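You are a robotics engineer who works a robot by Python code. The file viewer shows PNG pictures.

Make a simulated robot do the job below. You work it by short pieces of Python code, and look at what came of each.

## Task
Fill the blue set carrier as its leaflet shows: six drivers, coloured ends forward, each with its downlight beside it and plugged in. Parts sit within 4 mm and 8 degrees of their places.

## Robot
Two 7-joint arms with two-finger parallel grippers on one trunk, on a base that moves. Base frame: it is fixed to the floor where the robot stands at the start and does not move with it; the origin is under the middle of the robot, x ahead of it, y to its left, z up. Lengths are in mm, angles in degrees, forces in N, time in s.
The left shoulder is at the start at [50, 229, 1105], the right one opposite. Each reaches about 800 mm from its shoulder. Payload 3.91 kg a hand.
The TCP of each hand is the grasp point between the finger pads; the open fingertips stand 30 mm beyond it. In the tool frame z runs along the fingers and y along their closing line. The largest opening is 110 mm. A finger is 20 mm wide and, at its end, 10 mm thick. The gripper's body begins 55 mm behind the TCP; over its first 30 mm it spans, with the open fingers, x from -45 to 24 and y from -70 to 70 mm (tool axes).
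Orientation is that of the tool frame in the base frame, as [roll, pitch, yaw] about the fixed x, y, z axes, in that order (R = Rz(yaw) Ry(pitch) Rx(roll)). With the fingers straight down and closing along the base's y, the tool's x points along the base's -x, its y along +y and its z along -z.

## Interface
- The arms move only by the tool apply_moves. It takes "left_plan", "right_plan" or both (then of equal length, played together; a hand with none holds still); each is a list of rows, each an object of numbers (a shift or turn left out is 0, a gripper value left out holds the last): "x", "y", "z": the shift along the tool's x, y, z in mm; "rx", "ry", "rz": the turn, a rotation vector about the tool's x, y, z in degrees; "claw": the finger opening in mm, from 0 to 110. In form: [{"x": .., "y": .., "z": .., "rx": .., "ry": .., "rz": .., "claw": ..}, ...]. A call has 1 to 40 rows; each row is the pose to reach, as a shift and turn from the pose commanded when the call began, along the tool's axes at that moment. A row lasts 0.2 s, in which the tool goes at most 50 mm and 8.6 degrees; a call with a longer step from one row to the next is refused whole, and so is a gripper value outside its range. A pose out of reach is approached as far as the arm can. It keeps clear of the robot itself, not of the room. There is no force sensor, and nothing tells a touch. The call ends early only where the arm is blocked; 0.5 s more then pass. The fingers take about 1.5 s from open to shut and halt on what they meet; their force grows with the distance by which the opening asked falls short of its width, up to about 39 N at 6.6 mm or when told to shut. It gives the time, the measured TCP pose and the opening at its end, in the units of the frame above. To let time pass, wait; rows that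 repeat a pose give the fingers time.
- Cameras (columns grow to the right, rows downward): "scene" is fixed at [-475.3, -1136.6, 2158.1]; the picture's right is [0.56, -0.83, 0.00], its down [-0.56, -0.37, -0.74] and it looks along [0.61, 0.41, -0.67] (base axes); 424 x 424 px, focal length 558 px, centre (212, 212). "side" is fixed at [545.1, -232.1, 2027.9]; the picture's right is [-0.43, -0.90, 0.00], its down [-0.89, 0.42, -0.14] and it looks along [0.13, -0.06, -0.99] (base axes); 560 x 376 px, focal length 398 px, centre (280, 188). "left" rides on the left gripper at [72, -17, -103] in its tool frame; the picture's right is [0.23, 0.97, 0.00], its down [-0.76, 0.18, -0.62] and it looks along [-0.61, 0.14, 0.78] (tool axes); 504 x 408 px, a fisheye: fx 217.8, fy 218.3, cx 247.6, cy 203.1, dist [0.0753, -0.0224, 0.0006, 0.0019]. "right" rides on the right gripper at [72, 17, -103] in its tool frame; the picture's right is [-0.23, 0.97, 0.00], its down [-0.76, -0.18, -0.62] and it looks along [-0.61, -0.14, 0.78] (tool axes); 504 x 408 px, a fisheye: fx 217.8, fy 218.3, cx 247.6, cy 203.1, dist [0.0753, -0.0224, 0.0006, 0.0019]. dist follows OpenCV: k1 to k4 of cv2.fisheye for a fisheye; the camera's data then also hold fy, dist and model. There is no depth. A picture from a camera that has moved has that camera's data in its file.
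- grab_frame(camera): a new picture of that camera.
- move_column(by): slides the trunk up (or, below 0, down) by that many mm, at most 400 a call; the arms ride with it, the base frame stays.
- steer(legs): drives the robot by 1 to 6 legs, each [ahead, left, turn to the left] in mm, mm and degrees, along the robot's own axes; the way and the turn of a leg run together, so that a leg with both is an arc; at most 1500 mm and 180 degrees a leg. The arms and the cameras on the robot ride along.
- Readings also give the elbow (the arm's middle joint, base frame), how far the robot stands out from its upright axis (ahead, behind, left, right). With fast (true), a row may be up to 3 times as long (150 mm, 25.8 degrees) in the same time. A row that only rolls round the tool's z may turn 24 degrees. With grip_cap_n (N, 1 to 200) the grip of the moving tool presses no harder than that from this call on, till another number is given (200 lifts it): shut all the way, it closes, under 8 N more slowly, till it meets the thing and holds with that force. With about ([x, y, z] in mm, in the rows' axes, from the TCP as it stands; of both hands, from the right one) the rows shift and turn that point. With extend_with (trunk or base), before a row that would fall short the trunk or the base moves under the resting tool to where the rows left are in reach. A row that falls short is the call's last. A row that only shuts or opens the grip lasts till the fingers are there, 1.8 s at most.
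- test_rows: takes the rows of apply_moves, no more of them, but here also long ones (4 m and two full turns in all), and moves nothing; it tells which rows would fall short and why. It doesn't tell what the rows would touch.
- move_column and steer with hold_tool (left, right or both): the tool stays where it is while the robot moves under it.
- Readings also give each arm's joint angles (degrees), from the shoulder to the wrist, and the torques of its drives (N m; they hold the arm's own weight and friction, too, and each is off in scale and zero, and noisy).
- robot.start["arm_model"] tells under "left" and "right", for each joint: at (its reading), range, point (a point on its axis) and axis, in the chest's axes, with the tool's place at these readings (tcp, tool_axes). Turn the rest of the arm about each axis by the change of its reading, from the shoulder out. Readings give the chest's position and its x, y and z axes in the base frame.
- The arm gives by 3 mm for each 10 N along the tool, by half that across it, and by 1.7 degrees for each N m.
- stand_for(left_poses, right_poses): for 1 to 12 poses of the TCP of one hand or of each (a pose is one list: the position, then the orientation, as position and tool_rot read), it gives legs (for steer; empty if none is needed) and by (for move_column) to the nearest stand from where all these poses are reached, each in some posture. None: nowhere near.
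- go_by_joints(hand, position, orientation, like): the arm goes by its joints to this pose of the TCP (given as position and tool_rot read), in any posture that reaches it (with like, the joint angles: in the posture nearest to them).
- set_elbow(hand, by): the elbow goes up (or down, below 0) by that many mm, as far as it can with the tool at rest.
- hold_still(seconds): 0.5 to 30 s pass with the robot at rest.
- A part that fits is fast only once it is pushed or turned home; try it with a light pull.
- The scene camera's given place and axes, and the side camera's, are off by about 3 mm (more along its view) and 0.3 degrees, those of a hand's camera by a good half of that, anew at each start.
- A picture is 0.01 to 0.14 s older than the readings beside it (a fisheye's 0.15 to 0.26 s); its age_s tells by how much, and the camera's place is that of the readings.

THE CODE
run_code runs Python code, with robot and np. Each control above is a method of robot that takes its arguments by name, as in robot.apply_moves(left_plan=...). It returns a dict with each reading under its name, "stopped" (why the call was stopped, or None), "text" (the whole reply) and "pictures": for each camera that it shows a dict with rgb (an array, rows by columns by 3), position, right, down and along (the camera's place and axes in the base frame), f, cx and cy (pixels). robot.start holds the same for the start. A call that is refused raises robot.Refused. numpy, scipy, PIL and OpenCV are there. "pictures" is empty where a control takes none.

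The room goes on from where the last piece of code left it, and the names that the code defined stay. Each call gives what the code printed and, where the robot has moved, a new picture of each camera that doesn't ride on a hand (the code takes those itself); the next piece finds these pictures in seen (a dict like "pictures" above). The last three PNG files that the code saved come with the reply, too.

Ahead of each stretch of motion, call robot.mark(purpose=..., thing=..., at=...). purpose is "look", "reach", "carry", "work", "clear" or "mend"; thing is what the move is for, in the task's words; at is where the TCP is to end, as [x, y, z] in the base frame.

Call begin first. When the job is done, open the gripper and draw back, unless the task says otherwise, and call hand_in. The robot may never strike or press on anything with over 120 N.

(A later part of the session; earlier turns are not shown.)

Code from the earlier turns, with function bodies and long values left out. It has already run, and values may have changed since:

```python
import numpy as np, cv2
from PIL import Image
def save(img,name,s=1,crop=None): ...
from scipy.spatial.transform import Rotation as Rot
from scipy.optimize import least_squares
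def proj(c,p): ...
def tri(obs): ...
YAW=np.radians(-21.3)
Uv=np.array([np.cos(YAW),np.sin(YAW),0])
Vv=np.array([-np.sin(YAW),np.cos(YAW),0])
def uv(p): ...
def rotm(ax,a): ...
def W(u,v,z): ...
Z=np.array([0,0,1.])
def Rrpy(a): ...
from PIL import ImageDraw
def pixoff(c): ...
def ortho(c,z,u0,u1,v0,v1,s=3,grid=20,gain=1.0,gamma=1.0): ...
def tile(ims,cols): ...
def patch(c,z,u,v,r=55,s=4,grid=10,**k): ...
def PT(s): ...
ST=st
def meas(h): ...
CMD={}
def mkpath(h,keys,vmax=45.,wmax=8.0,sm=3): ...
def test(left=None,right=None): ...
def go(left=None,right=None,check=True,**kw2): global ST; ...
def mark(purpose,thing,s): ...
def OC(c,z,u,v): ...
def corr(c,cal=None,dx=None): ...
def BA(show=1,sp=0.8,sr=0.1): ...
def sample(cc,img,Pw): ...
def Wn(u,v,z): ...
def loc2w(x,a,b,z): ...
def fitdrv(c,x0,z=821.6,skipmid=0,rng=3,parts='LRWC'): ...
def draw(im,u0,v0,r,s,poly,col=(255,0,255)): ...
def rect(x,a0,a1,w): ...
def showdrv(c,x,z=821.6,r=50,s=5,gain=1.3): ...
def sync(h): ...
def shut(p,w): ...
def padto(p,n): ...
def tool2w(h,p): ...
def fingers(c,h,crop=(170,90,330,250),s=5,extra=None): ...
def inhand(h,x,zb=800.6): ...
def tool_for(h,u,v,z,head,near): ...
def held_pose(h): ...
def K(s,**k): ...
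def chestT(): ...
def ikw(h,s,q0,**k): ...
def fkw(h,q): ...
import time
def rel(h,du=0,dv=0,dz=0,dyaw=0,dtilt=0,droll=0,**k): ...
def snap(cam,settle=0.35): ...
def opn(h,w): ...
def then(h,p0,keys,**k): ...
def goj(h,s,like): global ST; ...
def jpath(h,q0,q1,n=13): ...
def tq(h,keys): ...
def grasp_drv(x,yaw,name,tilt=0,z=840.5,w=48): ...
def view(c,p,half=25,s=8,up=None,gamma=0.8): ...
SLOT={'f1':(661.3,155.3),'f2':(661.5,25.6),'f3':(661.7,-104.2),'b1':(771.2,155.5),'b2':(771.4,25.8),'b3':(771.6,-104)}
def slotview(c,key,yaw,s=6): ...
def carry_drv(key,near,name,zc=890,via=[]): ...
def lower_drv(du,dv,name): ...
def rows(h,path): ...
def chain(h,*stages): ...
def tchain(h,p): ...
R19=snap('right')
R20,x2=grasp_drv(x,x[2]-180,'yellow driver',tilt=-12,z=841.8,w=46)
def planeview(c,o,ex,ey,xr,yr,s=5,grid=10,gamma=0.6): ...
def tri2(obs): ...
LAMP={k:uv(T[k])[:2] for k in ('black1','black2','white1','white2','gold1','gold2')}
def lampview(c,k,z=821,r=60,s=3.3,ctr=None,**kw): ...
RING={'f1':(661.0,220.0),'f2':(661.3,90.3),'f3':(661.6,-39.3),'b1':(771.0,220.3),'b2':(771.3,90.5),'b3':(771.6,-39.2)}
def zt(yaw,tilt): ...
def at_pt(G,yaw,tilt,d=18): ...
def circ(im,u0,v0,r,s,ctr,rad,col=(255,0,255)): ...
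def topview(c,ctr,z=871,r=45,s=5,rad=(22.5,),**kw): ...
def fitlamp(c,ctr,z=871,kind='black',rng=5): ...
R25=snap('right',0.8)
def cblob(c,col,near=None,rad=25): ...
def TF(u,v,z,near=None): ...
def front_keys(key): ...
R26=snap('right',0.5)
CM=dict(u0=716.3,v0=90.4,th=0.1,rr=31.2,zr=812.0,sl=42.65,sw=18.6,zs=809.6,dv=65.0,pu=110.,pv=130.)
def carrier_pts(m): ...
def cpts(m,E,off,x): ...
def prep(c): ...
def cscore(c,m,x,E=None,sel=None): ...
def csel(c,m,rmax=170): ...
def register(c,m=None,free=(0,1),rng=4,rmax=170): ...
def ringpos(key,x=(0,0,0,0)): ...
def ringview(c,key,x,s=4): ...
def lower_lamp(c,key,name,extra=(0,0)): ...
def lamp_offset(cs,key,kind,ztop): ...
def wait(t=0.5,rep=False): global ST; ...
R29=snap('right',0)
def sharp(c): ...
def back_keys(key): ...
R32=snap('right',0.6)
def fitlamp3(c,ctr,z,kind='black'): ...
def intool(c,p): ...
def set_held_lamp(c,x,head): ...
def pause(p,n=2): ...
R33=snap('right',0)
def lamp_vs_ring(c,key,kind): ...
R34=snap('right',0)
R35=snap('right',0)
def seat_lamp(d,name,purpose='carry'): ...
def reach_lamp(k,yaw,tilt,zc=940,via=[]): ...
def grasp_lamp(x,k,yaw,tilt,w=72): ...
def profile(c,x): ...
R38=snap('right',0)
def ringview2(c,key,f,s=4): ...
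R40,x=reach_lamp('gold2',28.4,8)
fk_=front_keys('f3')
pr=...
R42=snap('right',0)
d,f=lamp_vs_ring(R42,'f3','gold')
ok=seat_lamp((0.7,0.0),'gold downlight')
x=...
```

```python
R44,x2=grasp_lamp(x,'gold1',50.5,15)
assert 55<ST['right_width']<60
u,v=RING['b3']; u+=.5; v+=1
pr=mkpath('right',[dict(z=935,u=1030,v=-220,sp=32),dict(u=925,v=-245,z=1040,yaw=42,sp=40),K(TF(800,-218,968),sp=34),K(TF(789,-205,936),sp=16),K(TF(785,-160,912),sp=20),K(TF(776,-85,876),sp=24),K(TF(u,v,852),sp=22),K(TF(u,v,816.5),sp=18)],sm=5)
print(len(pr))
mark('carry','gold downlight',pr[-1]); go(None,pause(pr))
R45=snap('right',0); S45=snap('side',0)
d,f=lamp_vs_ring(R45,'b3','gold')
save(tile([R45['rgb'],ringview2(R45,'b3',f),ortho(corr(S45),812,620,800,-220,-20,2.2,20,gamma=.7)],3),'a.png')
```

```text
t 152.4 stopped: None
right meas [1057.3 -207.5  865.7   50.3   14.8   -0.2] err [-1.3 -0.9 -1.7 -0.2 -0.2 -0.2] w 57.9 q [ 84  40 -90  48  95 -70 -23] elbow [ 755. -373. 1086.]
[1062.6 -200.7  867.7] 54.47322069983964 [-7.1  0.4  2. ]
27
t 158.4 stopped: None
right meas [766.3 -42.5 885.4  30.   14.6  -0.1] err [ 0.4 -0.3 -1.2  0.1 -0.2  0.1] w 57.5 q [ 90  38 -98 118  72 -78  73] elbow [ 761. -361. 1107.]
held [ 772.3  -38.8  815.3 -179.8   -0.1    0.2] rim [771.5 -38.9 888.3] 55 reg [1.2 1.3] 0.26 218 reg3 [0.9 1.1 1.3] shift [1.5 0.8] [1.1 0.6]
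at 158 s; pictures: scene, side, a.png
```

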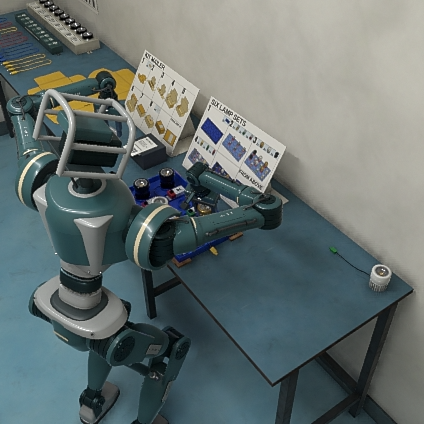

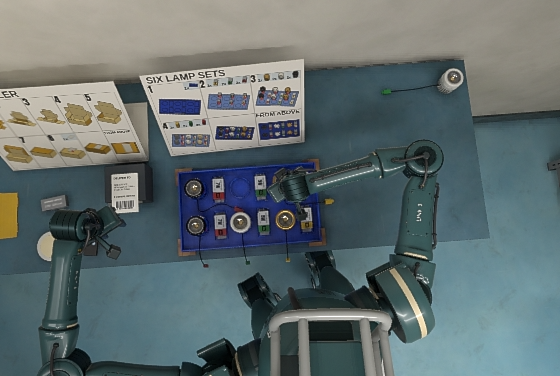

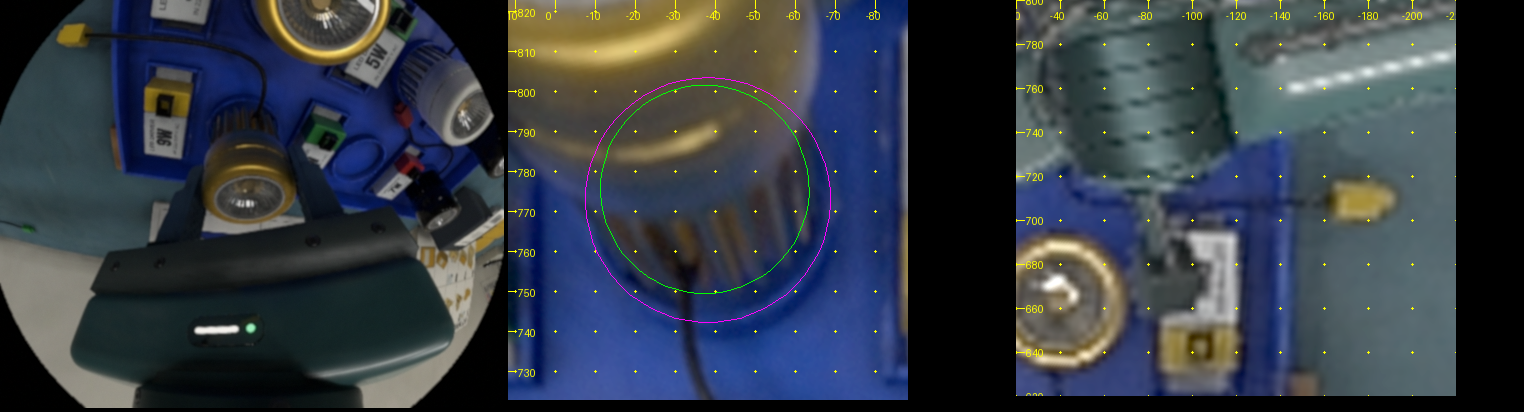

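```python
def seat_lamp(d,name,zpick,purpose='carry'):
    zf=zpick+2.6; z0=CMD['right'][2]
    pr=mkpath('right',[rel('right',d[0],d[1],-1,n=1),rel('right',d[0],d[1],zf+6-z0,n=1)],sm=2)
    mark(purpose,name,pr[-1]); go(None,pr)
    e=meas('right')[2]-CMD['right'][2]; print(ST['right_joint torques'])
    if e>2.6: print('ON THE RIM'); return False
    pr=mkpath('right',[rel('right',0,0,-6,n=1)],sm=2); mark(purpose,name,pr[-1]); go(None,pr)
    print(ST['right_joint torques']); return True
ok=seat_lamp((1.2,0.7),'gold downlight',867.4)
for yaw,tilt in [(-26,25),(-20,28),(-10,28),(0,30)]:
    g=at_pt([*LAMP['white2'],850],yaw,tilt); e=at_pt([*RING['b2'],854],yaw+89,tilt)
    p=chain('right',[dict(z=940),K(g,z=g[2]+70,u=g[0]-30),K(g,z=g[2]+50)],[K(g)],[K(g,z=930,u=g[0]-25,v=g[1]+40),K(g,z=1060,u=960,v=-440),K(e,z=1090,u=800,v=-100),K(e,z=1070)],[K(e)])
    print(yaw,tilt,len(p),tchain('right',p))
```

```text
t 159.5 stopped: None
right meas [766.8 -42.  873.9  30.1  14.6  -0.2] err [-0.3 -0.5 -2.1  0.2 -0.2  0. ] w 57.5 q [ 88  38 -98 117  70 -78  73] elbow [ 763. -363. 1104.]
[13.02, 0.53, 6.28, 0.57, -0.24, 0.03, 0.05]
t 160.0 stopped: None
right meas [768.3 -42.6 871.3  30.   14.7  -0.2] err [ 1.1 -1.1  1.3  0.1 -0.1  0. ] w 57.5 q [ 88  38 -99 117  70 -77  73] elbow [ 760. -364. 1101.]
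[11.64, -0.01, 5.2, 0.49, -0.33, 0.2, 0.09]
-26 25 52 every row is in reach
-20 28 52 every row is in reach
-10 28 52 every row is in reach
0 30 52 every row is in reach
at 160 s; pictures: scene, side
```

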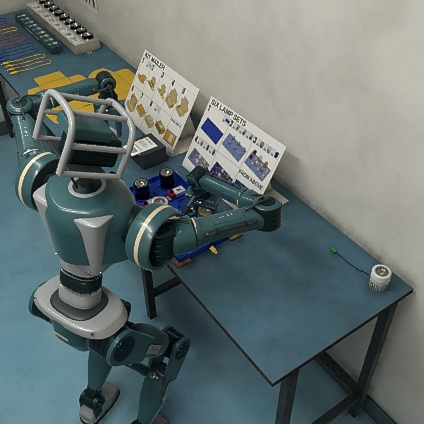

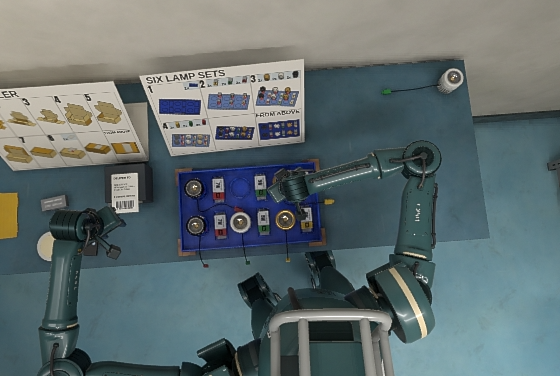

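```python
R46,x=reach_lamp('white2',-2,29,zc=945,via=[dict(u=850,v=-250,yaw=20,tilt=20)])
print(fitlamp3(R46,x,869,'white'))
```

```text
t 164.8 stopped: None
right meas [1047.  -583.2  912.7   -1.9   29.1   -0.2] err [ 1.9 -1.9 -1.   0.1  0.1 -0.2] w 79.7 q [ 88  75 -95  48  97 -55  -5] elbow [ 659. -528. 1104.]
white2 [1057.1 -583.1] 29.905474379982554 expected [1053.8 -581.6]
(array([1053.3, -582.4,  872.1]), np.float64(30.813780473688986))
at 165 s; pictures: scene, side, a.png
```

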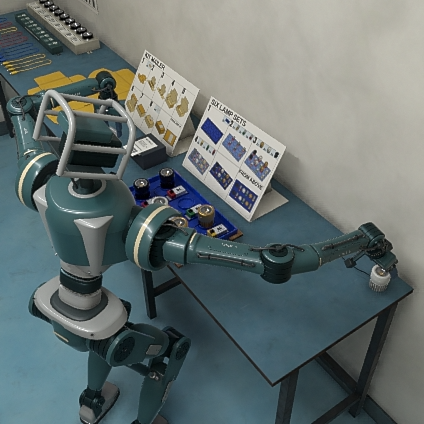

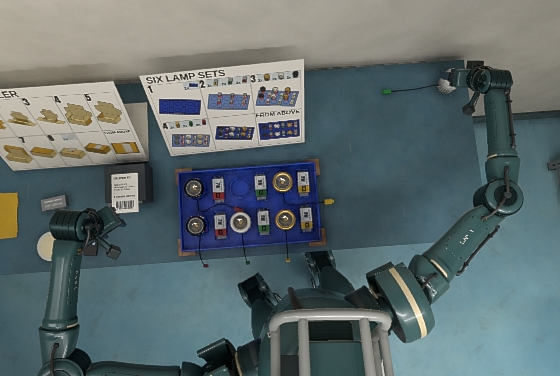

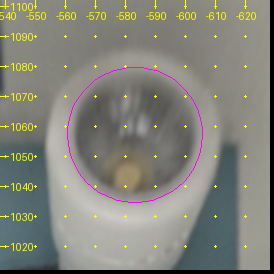

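```python
R47,x2=grasp_lamp([1055.5,-582.7],'white2',-2,29); zpick=CMD['right'][2]
gam=120.
def TG(u,v,z,g): return tool_for('right',u,v,z,g,CMD['right'][3])
Pg=np.array([775+66*np.cos(np.radians(gam)),35+66*np.sin(np.radians(gam)),905.])
pr=mkpath('right',[K(TG(1040,-540,880,91),sp=32),K(TG(985,-450,975,95),sp=40),K(TG(850,-200,1032,108),sp=46),K(TG(775,35,1029,gam),sp=34)],sm=5)
gl=at_pt(Pg,gam-105,32,d=25); pre=at_pt(Pg,gam-105,32,d=25+65)
pl=mkpath('left',[dict(n=len(pr)-16),K(pre,v=pre[1]+60,z=pre[2]+10,claw=36,sp=28),K(pre,n=3)],sm=4)
print(len(pr),len(pl),Pg,gl); test(pl,pr)
test(then('left',pl,[dict(n=1)]+[K(gl)])[-40:],pr)
```

```text
t 166.6 stopped: None
right meas [1044.9 -582.9  865.    -2.    29.1   -0.2] err [-0.9 -1.5 -0.7 -0.   0.1 -0.2] w 57.6 q [ 80  73 -95  46 102 -49  -7] elbow [ 667. -523. 1092.]
[1057.6 -582.4  869.2] 12.046362189867303 [-13.3   0.6   3.1]
24 24 [742.   92.2 905. ] [729.2  88.7 926.2  15.   32.    0. ]
test 24 rows: every row is in reach
test 29 rows: every row is in reach
at 167 s; pictures: scene, side, a.png
```

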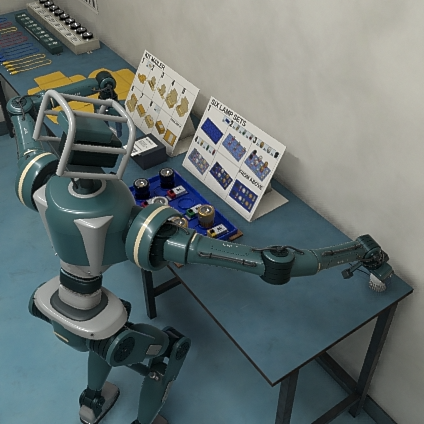

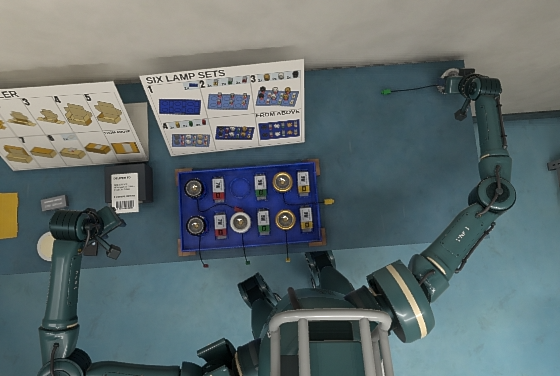

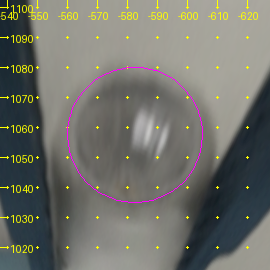

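```python
hd=np.radians(gam-105); pre=gl+np.r_[-48*np.cos(hd),-48*np.sin(hd),8,0,0,0]
pl=mkpath('left',[dict(n=len(pr)-17),K(pre,v=pre[1]+70,z=pre[2]+20,claw=36,sp=28),K(pre,n=3)],sm=4)
mark('carry','white downlight',pr[-1]); go(pause(pl,2),pause(pr,2))
time.sleep(1.5)
L48=snap('left',0); R48=snap('right',0)
save(tile([L48['rgb'],R48['rgb']],2),'a.png',1.5)
```

```text
t 172.1 stopped: None
left meas [682.9  75.1 934.1  15.2  32.   -0. ] err [ 0.  -1.2 -0.1  0.2 -0.  -0. ] w 36.6 q [ 102   22 -104  128 -119   82  -76] elbow [ 528.  336. 1167.]
right meas [ 762.8   27.9 1095.8   26.8   29.1   -0.3] err [-0.8 -0.6  0.6 -0.2 -0.  -0.1] w 57.5 q [111  26 -84 110  84 -91  78] elbow [ 750. -303. 1217.]
at 173 s; pictures: scene, side, a.png
```

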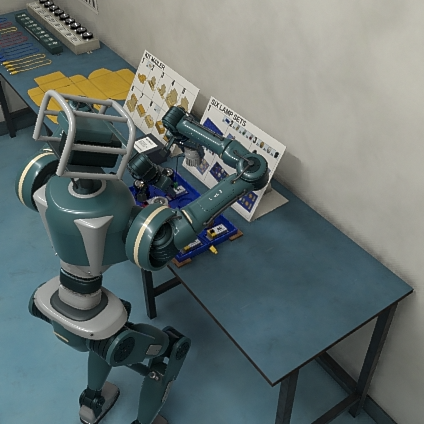

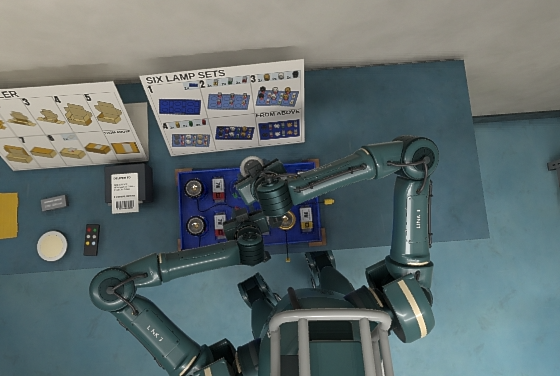

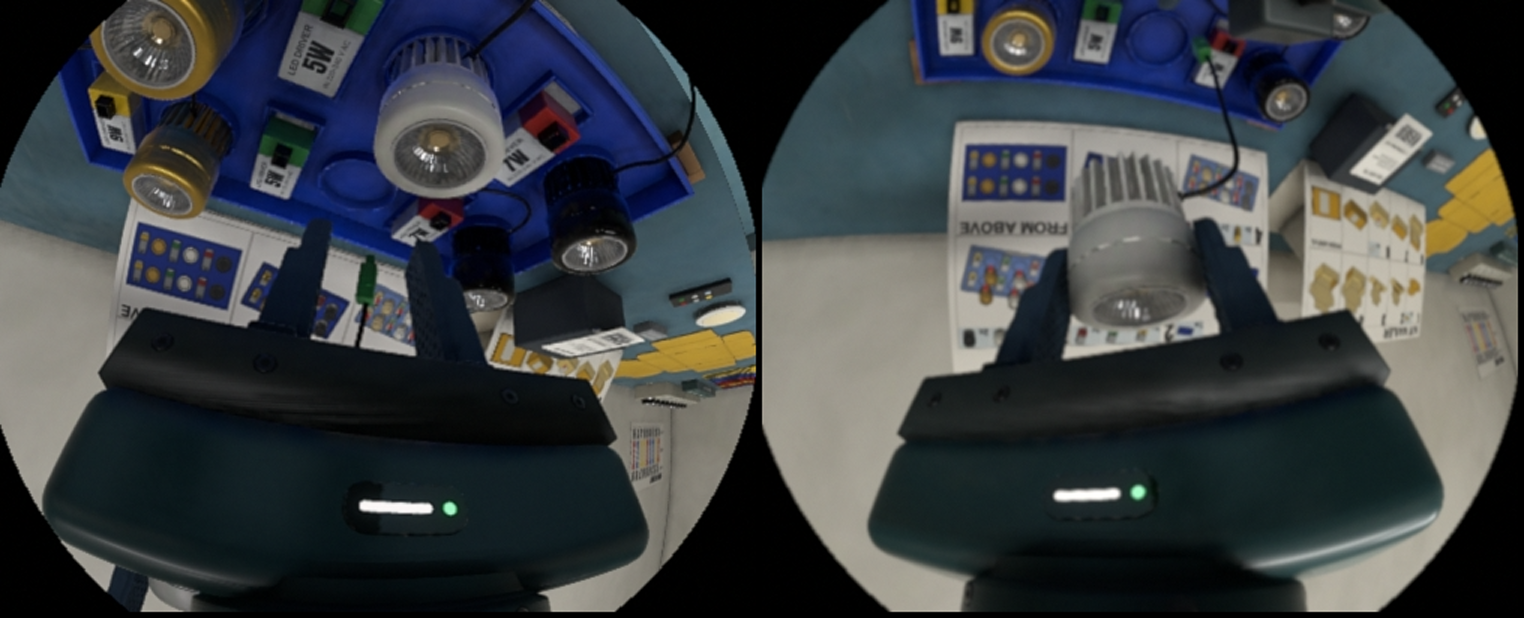

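```python
def tplug(cs,col,ns,rad=14):
    p,r=tri([(corr(c),*cblob(c,col,n,rad)) for c,n in zip(cs,ns)]); return uv(p),r
for i in range(4):
    Lq=snap('left',0.2); Rq=snap('right',0); print(tplug((Lq,Rq),'green',((245,187),(294,33)),18))
Pm=tplug((Lq,Rq),'green',((245,187),(294,33)),18)[0]
save(tile([view(Lq,W(*Pm),half=25,s=10,up=Z,gamma=.6),view(Rq,W(*Pm),half=25,s=10,up=Z,gamma=.6)],2),'a.png')
print(uv(corr(Lq)['position']),uv(corr(Rq)['position']))
```

```text
(array([735.9,  96.4, 916.1]), [array([-0.5, -0.2]), array([0.4, 0.1])])
(array([735.3,  96.1, 917. ]), [array([-0.6, -0.3]), array([0.5, 0.1])])
(array([735.1,  96. , 917.8]), [array([-0.8, -0.4]), array([0.7, 0.1])])
(array([735.5,  96.2, 916.8]), [array([-0.7, -0.3]), array([0.6, 0.1])])
[578.   30.8 984.1] [ 653.1   -8.8 1153.1]
at 173 s; pictures: a.png
```

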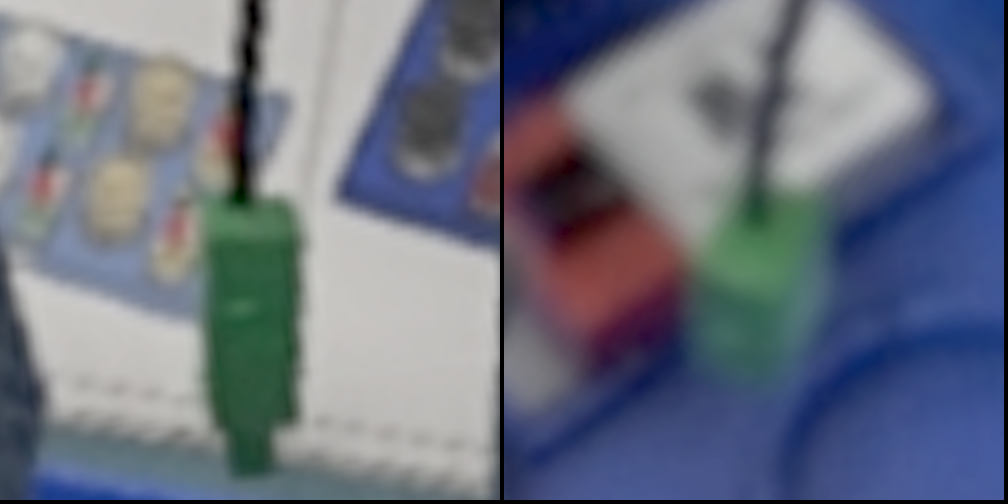

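```python
PD=dict(w=13.,t=9.,l=22.,nw=8.,nt=4.4,nl=7.)
def box(x0,x1,y0,y1,z0,z1): return np.array([[x,y,z] for x in(x0,x1) for y in(y0,y1) for z in(z0,z1)],float)
EDG=[(i,j) for i in range(8) for j in range(i+1,8) if bin(i^j).count('1')==1]
def plug_boxes(d=None):
    d=d or PD   # plug frame: x = width, y = thickness, z = towards the nose; origin at the body's centre
    return [box(-d['w']/2,d['w']/2,-d['t']/2,d['t']/2,-d['l']/2,d['l']/2),box(-d['nw']/2,d['nw']/2,-d['nt']/2,d['nt']/2,d['l']/2,d['l']/2+d['nl'])]
def colmap(c,col):
    im=c['rgb'].astype(float)+4; r,g,b=im[...,0],im[...,1],im[...,2]
    return {'green':(g-.5*(r+b))/(r+g+b)-np.clip(b-g,0,None)/(r+g+b)*0,'red':(r-.5*(g+b))/(r+g+b),'yellow':(.5*(r+g)-b)/(r+g+b)}[col]
def sdf_poly(Pp,X,Y):
    Hh=cv2.convexHull(Pp.astype(np.float32),returnPoints=False)[:,0]; Q=Pp[Hh]; c0=Q.mean(0); d=np.full(X.shape,-1e9)
    for a,b in zip(Q,np.roll(Q,-1,0)):
        n=np.array([b[1]-a[1],a[0]-b[0]]); L_=np.hypot(*n)
        if L_<1e-6: continue
        n/=L_
        if n@(c0-a)>0: n=-n
        d=np.maximum(d,(X-a[0])*n[0]+(Y-a[1])*n[1])
    return d
def finger_boxes(h,S=None):
    S=S or ST; w=S[h+'_width']/2+0.3; Rt=Rrpy(S[h+'_tool_rot']); p=np.array(S[h+'_position'])
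    return [p+b@Rt.T for sg in(1,-1) for b in (box(-10,10,sg*w,sg*(w+10),-55,30),box(-10,10,sg*w,sg*(w+15),-55,3))]
def wire(c,p,polys,half=22,s=10,up=None,gamma=.6):
    im=view(c,p,half,s,up,gamma); cc=corr(c); o=np.array(cc['position']); a=np.asarray(p,float)-o; D=np.linalg.norm(a); a/=D
    dn=-np.array(cc['down']) if up is None else -np.asarray(up,float); dn=dn-a*(dn@a); dn/=np.linalg.norm(dn); rt=np.cross(dn,a)
    I=Image.fromarray(im); d=ImageDraw.Draw(I)
    for B,colr in polys:
        Q=(B-o); Q=Q*(D/(Q@a))[:,None]; xy=np.c_[Q@rt,Q@dn]*s+half*s
        for i,j in (EDG if len(B)==8 else [(k,(k+1)%len(B)) for k in range(len(B))]): d.line([tuple(xy[i]),tuple(xy[j])],fill=colr)
    return np.array(I)
def plug_world(p,Rp,d=None): return [p+b@Rp.T for b in plug_boxes(d)]
def fitplug(cs,col,p0,R0_,sig=(5,5,5,15,15,15),occl=None,dims=(),margin=4):
    data=[]
    for k,c in enumerate(cs):
        cc=corr(c); px=proj(cc,np.vstack(plug_world(p0,R0_)))+pixoff(c)
        x0,y0=np.maximum(np.floor(px.min(0)-margin-3),0).astype(int); x1,y1=np.minimum(np.ceil(px.max(0)+margin+3),np.array(c['rgb'].shape[1::-1])).astype(int)
        Y,X=np.mgrid[y0:y1,x0:x1]; M=colmap(c,col)[y0:y1,x0:x1]
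        ins=np.minimum(*[sdf_poly(proj(cc,B)+pixoff(c),X,Y) for B in plug_world(p0,R0_)])
        wt=np.ones(X.shape)
        for B in (occl[k] if occl else []): wt*=sdf_poly(proj(cc,B)+pixoff(c),X,Y)>0.7
        hi=np.percentile(M[(ins<2)&(wt>0)],75); data.append((cc,X,Y,np.clip(M/hi*1.5-.25,0,1),wt))
    def unpack(x):
        d=dict(PD); d.update({k:PD[k]+v for k,v in zip(dims,x[6:])})
        return p0+R0_@x[:3],R0_@Rot.from_rotvec(x[3:6],degrees=True).as_matrix(),d
    def res(x,soft):
        p,Rp,d=unpack(x); r=[]
        for cc,X,Y,M,wt in data:
            s_=np.minimum(*[sdf_poly(proj(cc,B)+pixoff(cc),X,Y) for B in plug_world(p,Rp,d)])
            r.append(((1/(1+np.exp(np.clip(s_/soft,-30,30)))-M)*wt).ravel()/0.3)
        return np.concatenate(r+[x[:6]/np.array(sig),x[6:]/3])
    x=np.zeros(6+len(dims))
    for soft in (1.2,0.45): s=least_squares(res,x,args=(soft,),diff_step=None,x_scale=1.0,jac='3-point'); x=s.x
    return unpack(x)+(s.cost,)
def Rplug(n,w):
    n=np.asarray(n,float); n=n/np.linalg.norm(n); w=np.asarray(w,float); w=w-n*(w@n); w/=np.linalg.norm(w); return np.c_[w,np.cross(n,w),n]
def hv(a): return np.cos(np.radians(a))*Uv+np.sin(np.radians(a))*Vv
def pdesc(p,Rp):
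    n=uv(Rp[:,2]); w=uv(Rp[:,0]); return 'centre %s nose dir %s w heading %.1f w rise %.1f'%(uv(p),np.round(n,3).tolist(),np.degrees(np.arctan2(w[1],w[0])),np.degrees(np.arcsin(w[2])))
MAG=(255,0,255)
p,Rp,d,cost=fitplug((Lq,Rq),'green',W(*Pm),Rplug(-Z,hv(30)),dims=('t','nt','l','nl')); print(pdesc(p,Rp),d,cost)
save(tile([wire(c,p,[(B,MAG) for B in plug_world(p,Rp,d)],up=Z) for c in (Lq,Rq)],2),'a.png')
for c in (R19,R20):
    q,Rq_,d2,cost=fitplug((c,),'yellow',W(659,-491,802.5),Rplug(hv(168.5),hv(78.5)),sig=(5,.3,5,.3,10,.3),dims=('w','l','nw','nl','t')); print(pdesc(q,Rq_),{k:round(v,1) for k,v in d2.items()},cost)
save(wire(R20,q,[(B,MAG) for B in plug_world(q,Rq_,d2)]),'b.png')
```

```text
centre [736.3  96.5 910. ] nose dir [0.096, 0.06, -0.994] w heading 28.0 w rise 6.5 {'w': 13.0, 't': np.float64(7.554401706543432), 'l': np.float64(18.810814227892482), 'nw': 8.0, 'nt': np.float64(3.604794002933996), 'nl': np.float64(7.882949904341924)} 61.414631955026294
centre [ 660.4 -493.2  802.5] nose dir [-0.979, 0.204, 0.003] w heading 78.2 w rise 0.0 {'w': np.float64(11.3), 't': np.float64(12.9), 'l': np.float64(21.9), 'nw': np.float64(8.2), 'nt': 4.4, 'nl': np.float64(6.9)} 50.814626375152066
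centre [ 661.1 -494.   802.5] nose dir [-0.977, 0.213, 0.005] w heading 77.7 w rise 0.1 {'w': np.float64(12.2), 't': np.float64(10.2), 'l': np.float64(22.3), 'nw': np.float64(8.1), 'nt': 4.4, 'nl': np.float64(7.0)} 62.27320738068481
at 173 s; pictures: a.png, b.png
```

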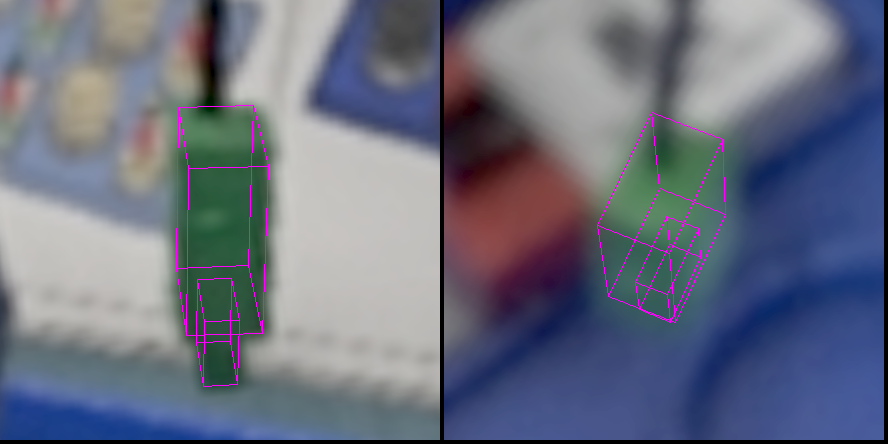

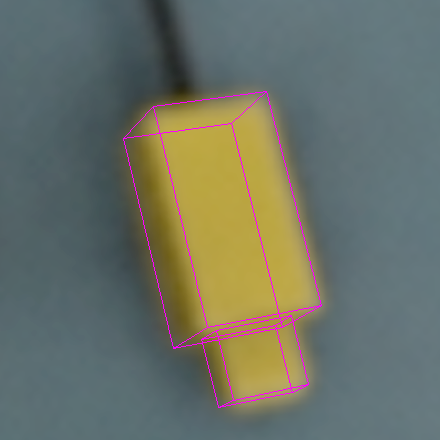

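```python
Pc=np.array([736.0,96.5,910.5]); yawg=18
tipP=Pc+np.r_[2.5*np.cos(np.radians(yawg)),2.5*np.sin(np.radians(yawg)),-1.5]
gl=at_pt(tipP,yawg,32,d=30); e=meas('left')-CMD['left'][:6]; gl[:3]-=0.7*e[:3]
pl=mkpath('left',[K(gl,claw=24,n=3)],sm=3)
mark('reach','green plug',pl[-1]); go(pause(shut(pl,0),1))
L49=snap('left',0); R49=snap('right',0)
fb=finger_boxes('left')
save(tile([wire(c,W(*Pc),[(B,(0,255,255)) for B in fb[::2]],half=25,up=Z,gamma=.55) for c in (L49,R49)],2),'a.png')
```

```text
t 175.0 stopped: None
left meas [722.   92.7 934.6  17.8  31.7  -0.1] err [-1.2 -0.5  0.1 -0.2 -0.3 -0.1] w 8.7 q [ 102   23 -105  120 -118   79  -81] elbow [ 528.  334. 1167.]
at 175 s; pictures: scene, side, a.png
```

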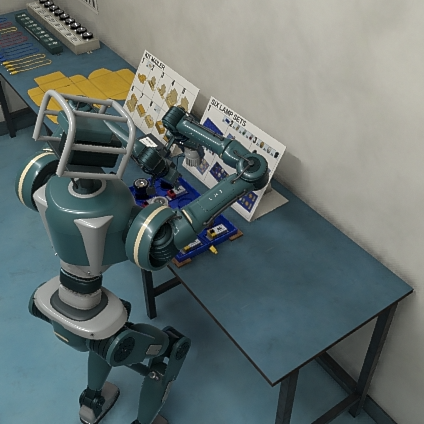

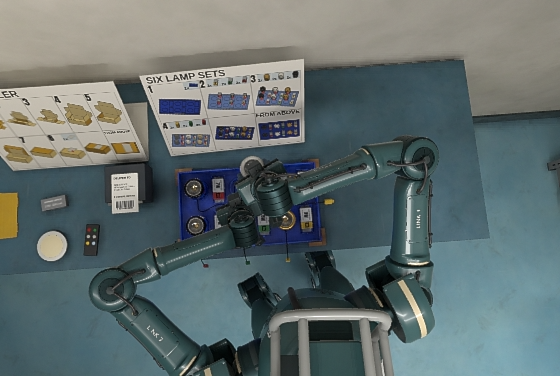

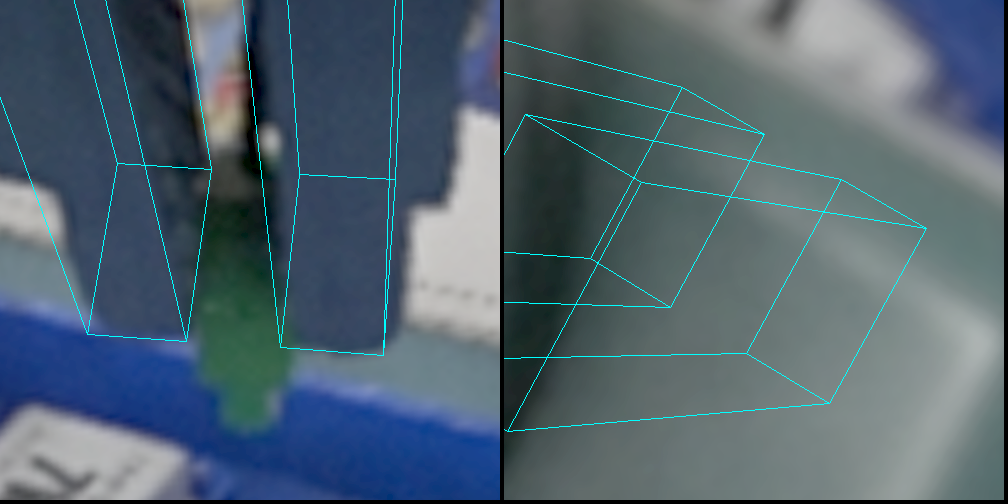

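```python
u,v=RING['b2']; u+=.7; v+=1.2
pr=mkpath('right',[K(TG(778,88,975,180.1),n=8),K(TG(u,v,850,180.1),sp=32),K(TG(u,v,817,180.1),sp=20)],sm=4)
pl=mkpath('left',[K(at_pt([708,137,874],10,32,d=30),n=7),K(at_pt([711,138,864],8,32,d=30),n=4)],sm=4)
mark('carry','white downlight',pr[-1]); go(pl,pause(pr))
R50=snap('right',0); L50=snap('left',0)
d,f=lamp_vs_ring(R50,'b2','white')
save(tile([R50['rgb'],ringview2(R50,'b2',f),L50['rgb']],3),'a.png')
```

```text
t 178.9 stopped: None
left meas [695.2 135.5 888.3   8.3  32.    0.1] err [-0.1 -0.3 -1.1  0.3  0.   0.1] w 8.7 q [  98   35 -112  127 -128   69  -90] elbow [ 481.  384. 1142.]
right meas [772.6  78.1 882.5  86.9  29.   -0.3] err [ 0.7 -0.5 -0.7 -0.2 -0.1 -0.1] w 57.5 q [ 81  29 -90 101  78 -58   7] elbow [ 765. -315. 1067.]
held [772.6  91.1 816.3 179.9  -0.1   0.1] rim [770.6  80.8 891.3] 26 reg [-0.6  3.2] 0.29 147 reg3 [-0.8  1.3  2.7] shift [ 0.1 12.9] [-0.1 11. ]
at 179 s; pictures: scene, side, a.png
```

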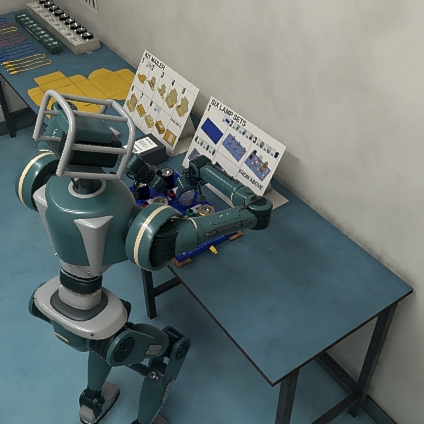

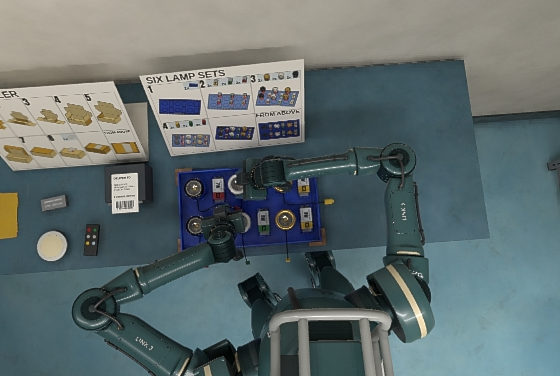

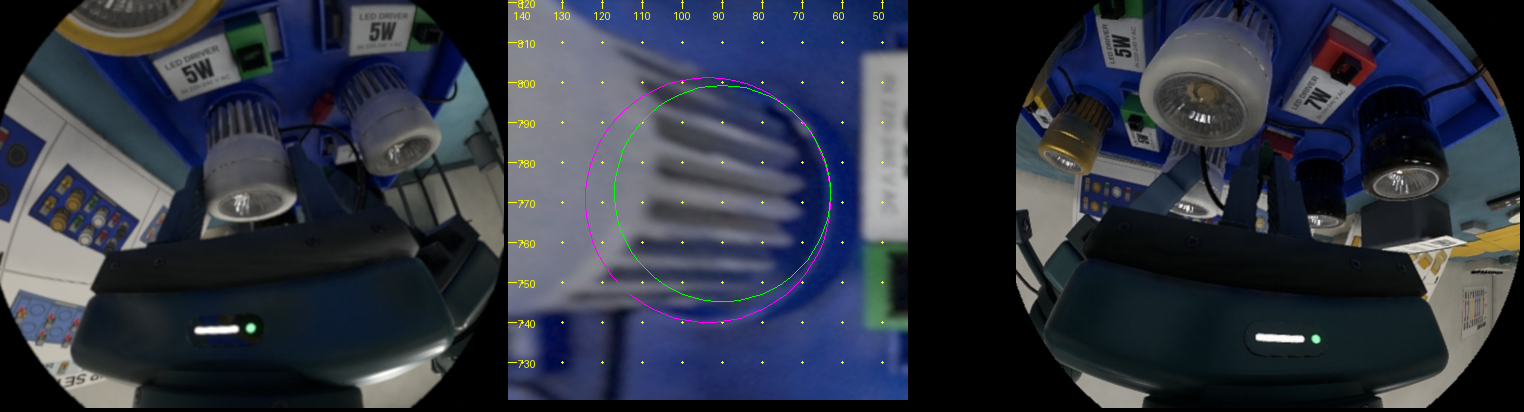

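```python
x3=register(R50,free=(0,1,2))[0]; zr=CM['zr']+x3[2]; u,v=ringpos('b2',x3); print(u,v,zr,uv(corr(R50)['position']))
a=circ(patch(R50,zr,u,v,r=45,s=7,gamma=.55,gain=1.2),u,v,45,7,(u,v),30.6)
b=circ(patch(R50,zr+5,u,v,r=45,s=7,gamma=.55,gain=1.2),u,v,45,7,(u,v),25.7,(0,255,0))
x38=register(R38,free=(0,1,2))[0]; u8,v8=ringpos('f2',x38); z8=CM['zr']+x38[2]
c_=circ(patch(R38,z8+5,u8,v8,r=45,s=7,gamma=.55,gain=1.2),u8,v8,45,7,(u8-1.1,v8-1.9),25.7,(0,255,0))
save(tile([a,b,c_],3),'a.png')
```

```text
770.5103094477365 91.8576615076406 814.5489769214773 [748.9 -35.7 940.1]
at 179 s; pictures: a.png
```

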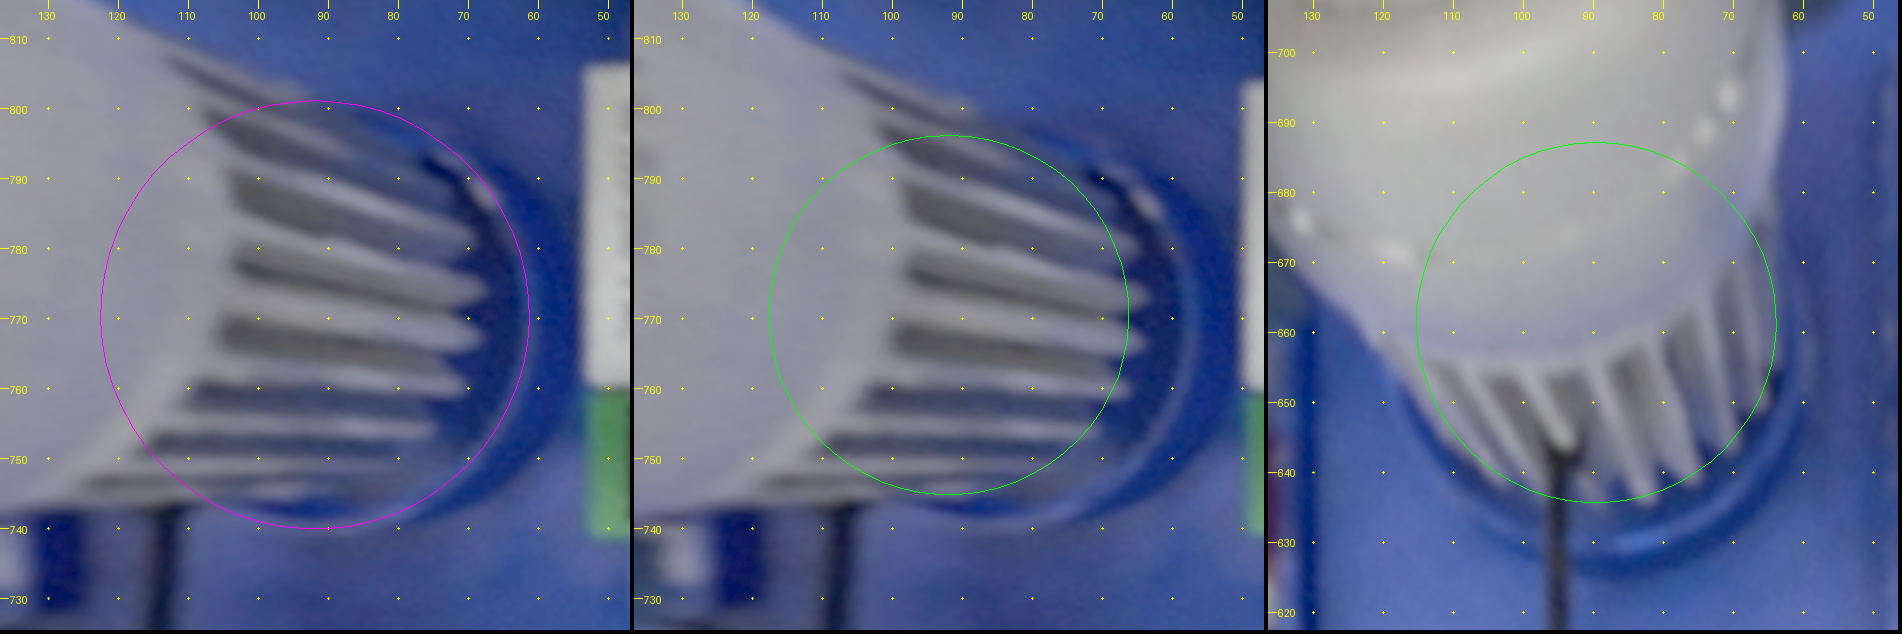

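```python
ok=seat_lamp((-1.0,1.7),'white downlight',zpick)
```

```text
t 179.9 stopped: None
right meas [771.7  79.8 874.9  86.9  29.   -0.3] err [ 0.8 -0.5  0.6 -0.2 -0.1 -0.1] w 57.5 q [ 81  29 -91 101  78 -57   8] elbow [ 769. -314. 1066.]
[14.07, -0.3, 6.88, 0.81, -0.13, 0.51, 0.03]
t 180.5 stopped: None
right meas [770.2  79.9 869.4  86.9  29.   -0.3] err [-0.7 -0.3  1.1 -0.2 -0.1 -0.1] w 57.5 q [ 80  29 -92 100  77 -57   8] elbow [ 765. -313. 1064.]
[14.35, 0.02, 6.73, 1.02, -0.11, 0.51, 0.07]
at 181 s; pictures: scene, side
```

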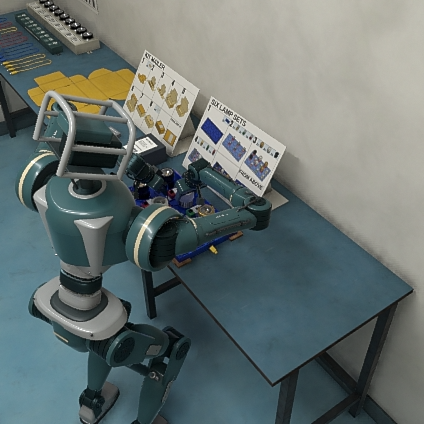

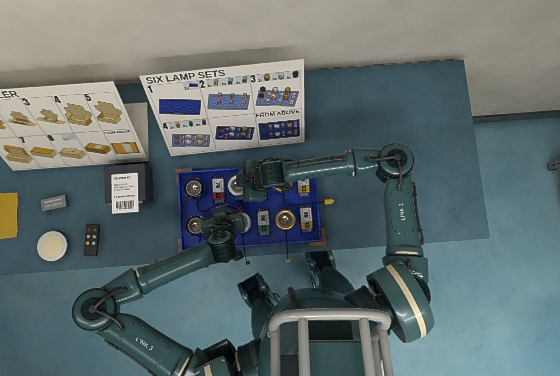

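```python
SOCK={k:np.array([SLOT[k][0]-20.7,SLOT[k][1],831.6]) for k in SLOT}
pr=then('right',opn('right',70),[dict(z=905,v=62,sp=30),dict(u=830,v=-35,z=917,yaw=110,tilt=3,roll=0,sp=30,claw=80)])
S=SOCK['b2']; tip=S+[2.5,0,22.5]
pl=mkpath('left',[dict(n=3.5),K(at_pt([716,130,893],6,32,d=30),sp=25),K(at_pt([tip[0]-4,tip[1]+4,892],0,32,d=30),sp=28),K(at_pt(tip,0,32,d=30),sp=18)],sm=3)
print(len(pl),len(pr))
mark('carry','green plug',pl[-1]); go(pause(pl),pr)
L51=snap('left',0); R51=snap('right',0)
def sock_polys(S,head=180.2,body=True):
    Rz=rotm(Z,YAW+np.radians(head)); o=W(*S)
    out=[(o+box(-6.7,6.7,-5.5,5.5,-7,0)@Rz.T,(255,255,0))]
    if body: out.append((o+np.array([[9.5,16.1,-7],[9.5,-16.1,-7],[-9.9,-16.1,-7],[-9.9,16.1,-7]])@Rz.T,(255,255,0)))
    return out
save(tile([wire(c,W(*S)+8*Z,sock_polys(S),half=28,s=10,up=Z,gamma=.55) for c in (L51,R51)],2),'a.png')
save(tile([L51['rgb'],R51['rgb']],2),'b.png')
```

```text
13 9
t 183.9 stopped: None
left meas [736.   24.8 879.4   0.1  32.1  -0.3] err [-1.4 -1.  -0.1  0.1  0.1 -0.3] w 8.7 q [  96   14 -109  114 -125   69  -90] elbow [ 557.  301. 1137.]
right meas [830.4 -34.6 916.2 109.9   3.3  -0.1] err [ 0.4  0.4 -0.8 -0.1  0.3 -0.1] w 79.9 q [ 92  34 -94  94  94 -85 -29] elbow [ 766. -338. 1118.]
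at 184 s; pictures: scene, side, a.png, b.png
```

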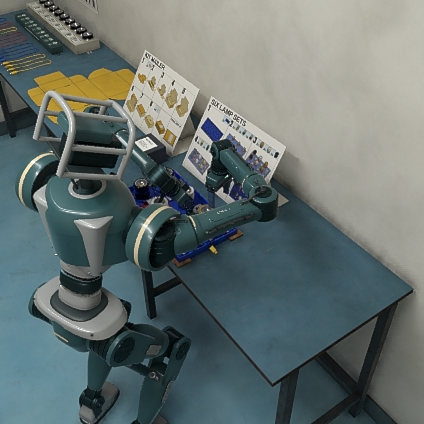

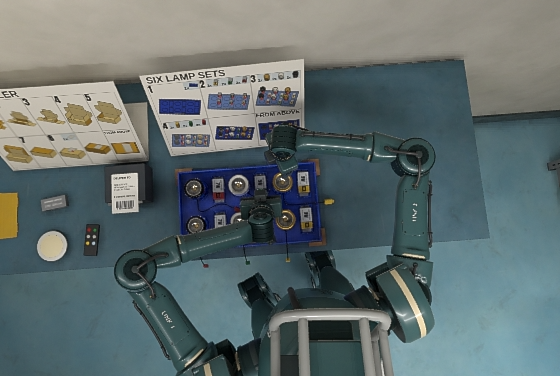

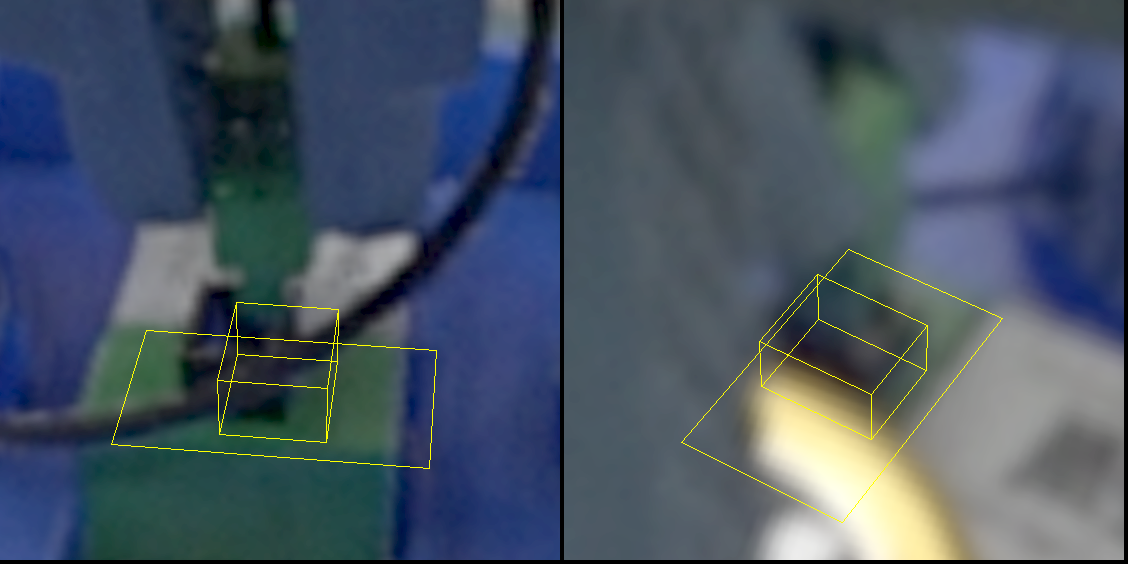

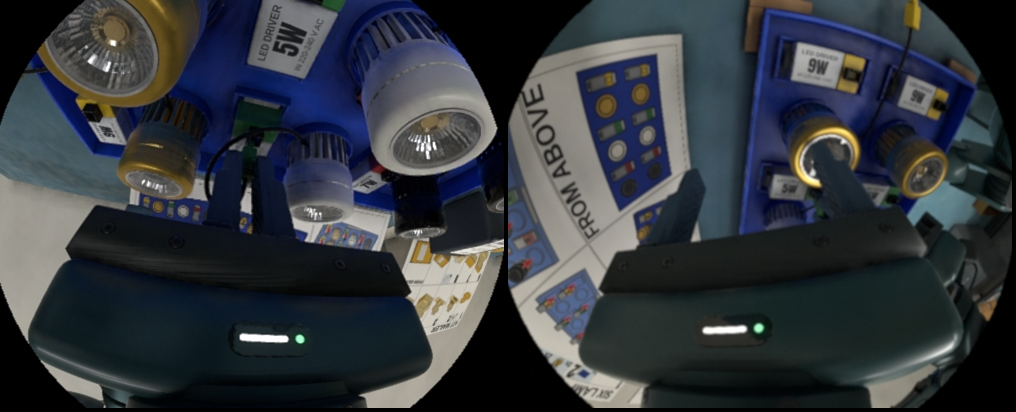

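```python
def snapn(cam,n=8):
    cs=[robot.grab_frame(camera=cam)['pictures'][cam] for _ in range(n)]
    c=dict(cs[-1]); c['cam']=cam; c['rgb']=np.mean([k['rgb'].astype(np.float32) for k in cs],0); return c
L52=snapn('left'); R52=snapn('right')
print(np.abs(L52['rgb']-L51['rgb']).mean())
def viewf(c,p,half=25,s=8,up=None,gamma=0.8,gain=1):
    cc=corr(c); o=np.array(cc['position']); a=np.asarray(p,float)-o; a/=np.linalg.norm(a)
    dn=-np.array(cc['down']) if up is None else -np.asarray(up,float); dn=dn-a*(dn@a); dn/=np.linalg.norm(dn); rt=np.cross(dn,a)
    g=(np.arange(int(2*half*s))+.5)/s-half
    px=(proj(cc,np.asarray(p,float)+g[None,:,None]*rt+g[:,None,None]*dn)+pixoff(cc)).astype(np.float32)
    im=cv2.remap(c['rgb'].astype(np.float32),px[...,0],px[...,1],cv2.INTER_LANCZOS4).clip(0,None)
    im=im/np.percentile(im.max(2),97)*gain
    return np.clip(255*im**gamma,0,255).astype(np.uint8)
view=viewf
save(tile([viewf(L52,W(*S)+4*Z+3*Vv,16,22,Z,.6,1.6),viewf(R52,W(*S)+4*Z,16,22,Z,.6,2.5)],2),'a.png')
print(uv(corr(L52)['position']),uv(corr(R52)['position']),register(L52,free=(0,1,2)),register(R52,free=(0,1,2)))
```

```text
7.0531273
[622.9  10.5 929. ] [ 840.6 -117.  1019.7] (array([1.9, 2.6, 2.1, 0. ]), np.float64(0.21553812502751774), 144) (array([-0.4,  0.1,  1.8,  0. ]), np.float64(0.34211106961896753), 95)
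at 184 s; pictures: a.png
```

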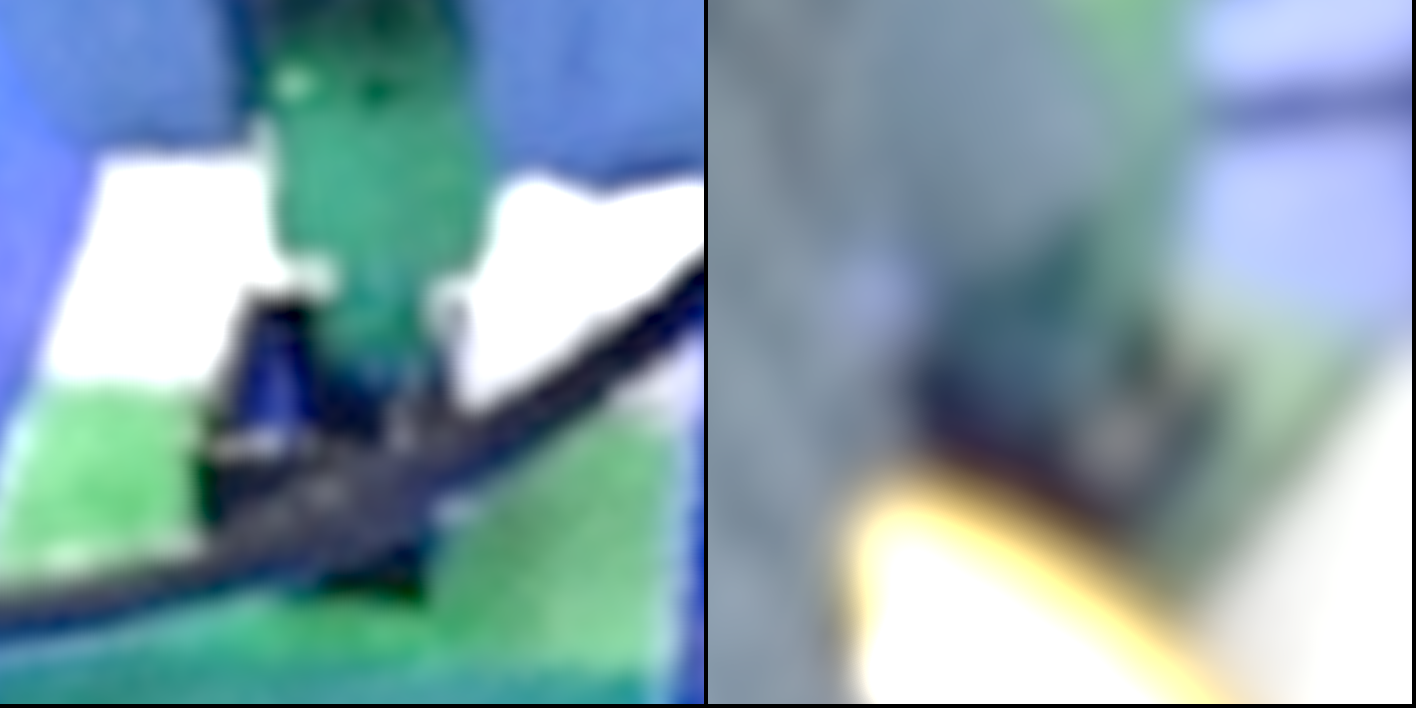

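```python
def regcam(c,rmax=200):
    """copy of the picture with the camera shifted so that the carrier sits at its model place"""
    x=register(c,free=(0,1,2),rmax=rmax)[0]; d=dict(c); d['position']=np.array(c['position'])-W(x[0],x[1],x[2]); d['off']=x[:3]; return d
Lr=regcam(L52); Rr=regcam(R52); print(Lr['off'],Rr['off'])
# driver poses relative to the registered carrier, from earlier views
def drvpose(c,key,parts='LRWC'):
    r=regcam(c); out=[]
    x,s_=fitdrv(r,[*SLOT[key],180.2],z=824.6,rng=2,parts=parts); return x,round(s_)
for key,cs in dict(b2=[R45,R50,R52,R25,R32],b1=[R33,R34,R35,R32],f1=[R26,R29,R32],f2=[R38,R32,L48],f3=[R42,R52,R38],b3=[R45,R52,R42]).items():
    print(key,[drvpose(c,key) for c in cs])
def held_plug(h,S=None):
    S=S or ST; Rt=Rrpy(S[h+'_tool_rot']); return np.array(S[h+'_position'])+Rt@PLUG[0], Rt@PLUG[1]
t_=np.radians(31.7); PLUG=(np.array([0.3,1.3,28.7]),Rplug([np.sin(t_),0,np.cos(t_)],[np.cos(t_),0,-np.sin(t_)]))
p,Rp=held_plug('left'); p=p-W(*Lr['off']); print(pdesc(p,Rp),'nose tip',uv(p+18*Rp[:,2]))
save(tile([wire(c,W(*S)+6*Z,sock_polys(S)+[(B,MAG) for B in plug_world(p,Rp)],half=20,s=17,up=Z,gamma=.6) for c in (Lr,Rr)],2),'a.png')
```

```text
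[2.  2.6 1.7] [-0.2  0.   2. ]
code63:25: RuntimeWarning: Mean of empty slice.
  return np.clip(2*I[1]-I[0]-I[2],-.6,.6).mean()
b2 [(array([769.5,  26.5, 179.8]), 15), (array([770.9,  26.7, 180.3]), 56), (array([771.7,  26.5, 179.8]), 21), (array([774.6,  31.8, 180.1]), 17), (array([770.5,  28.4, 180.5]), 28)]
b1 [(array([770.7, 156.3, 179.7]), 57), (array([770.5, 156.3, 179.8]), 56), (array([770.7, 156.4, 179.7]), 51), (array([770.4, 156.2, 180.1]), 31)]
f1 [(array([660.1, 154.8, 180.5]), 47), (array([659.8, 154.8, 180.5]), 43), (array([660.3, 155.2, 180.8]), 40)]
f2 [(array([661.5,  25.4, 180.7]), 40), (array([662.9,  26.3, 180.9]), 33), (array([661.9,  25.6, 180.5]), 53)]
f3 [(array([ 662.5, -103.9,  180.5]), 47), (array([ 663.8, -105. ,  180.8]), 38), (array([ 663.2, -102.7,  181.8]), 35)]
b3 [(array([ 772.3, -103.8,  179.9]), 46), (array([ 773.7, -104.4,  180.1]), 59), (array([ 771.2, -103.8,  179.9]), 41)]
centre [748.9  23.7 853.2] nose dir [0.007, 0.004, -1.0] w heading -179.7 w rise -0.4 nose tip [749.1  23.8 835.2]
at 184 s; pictures: a.png
```

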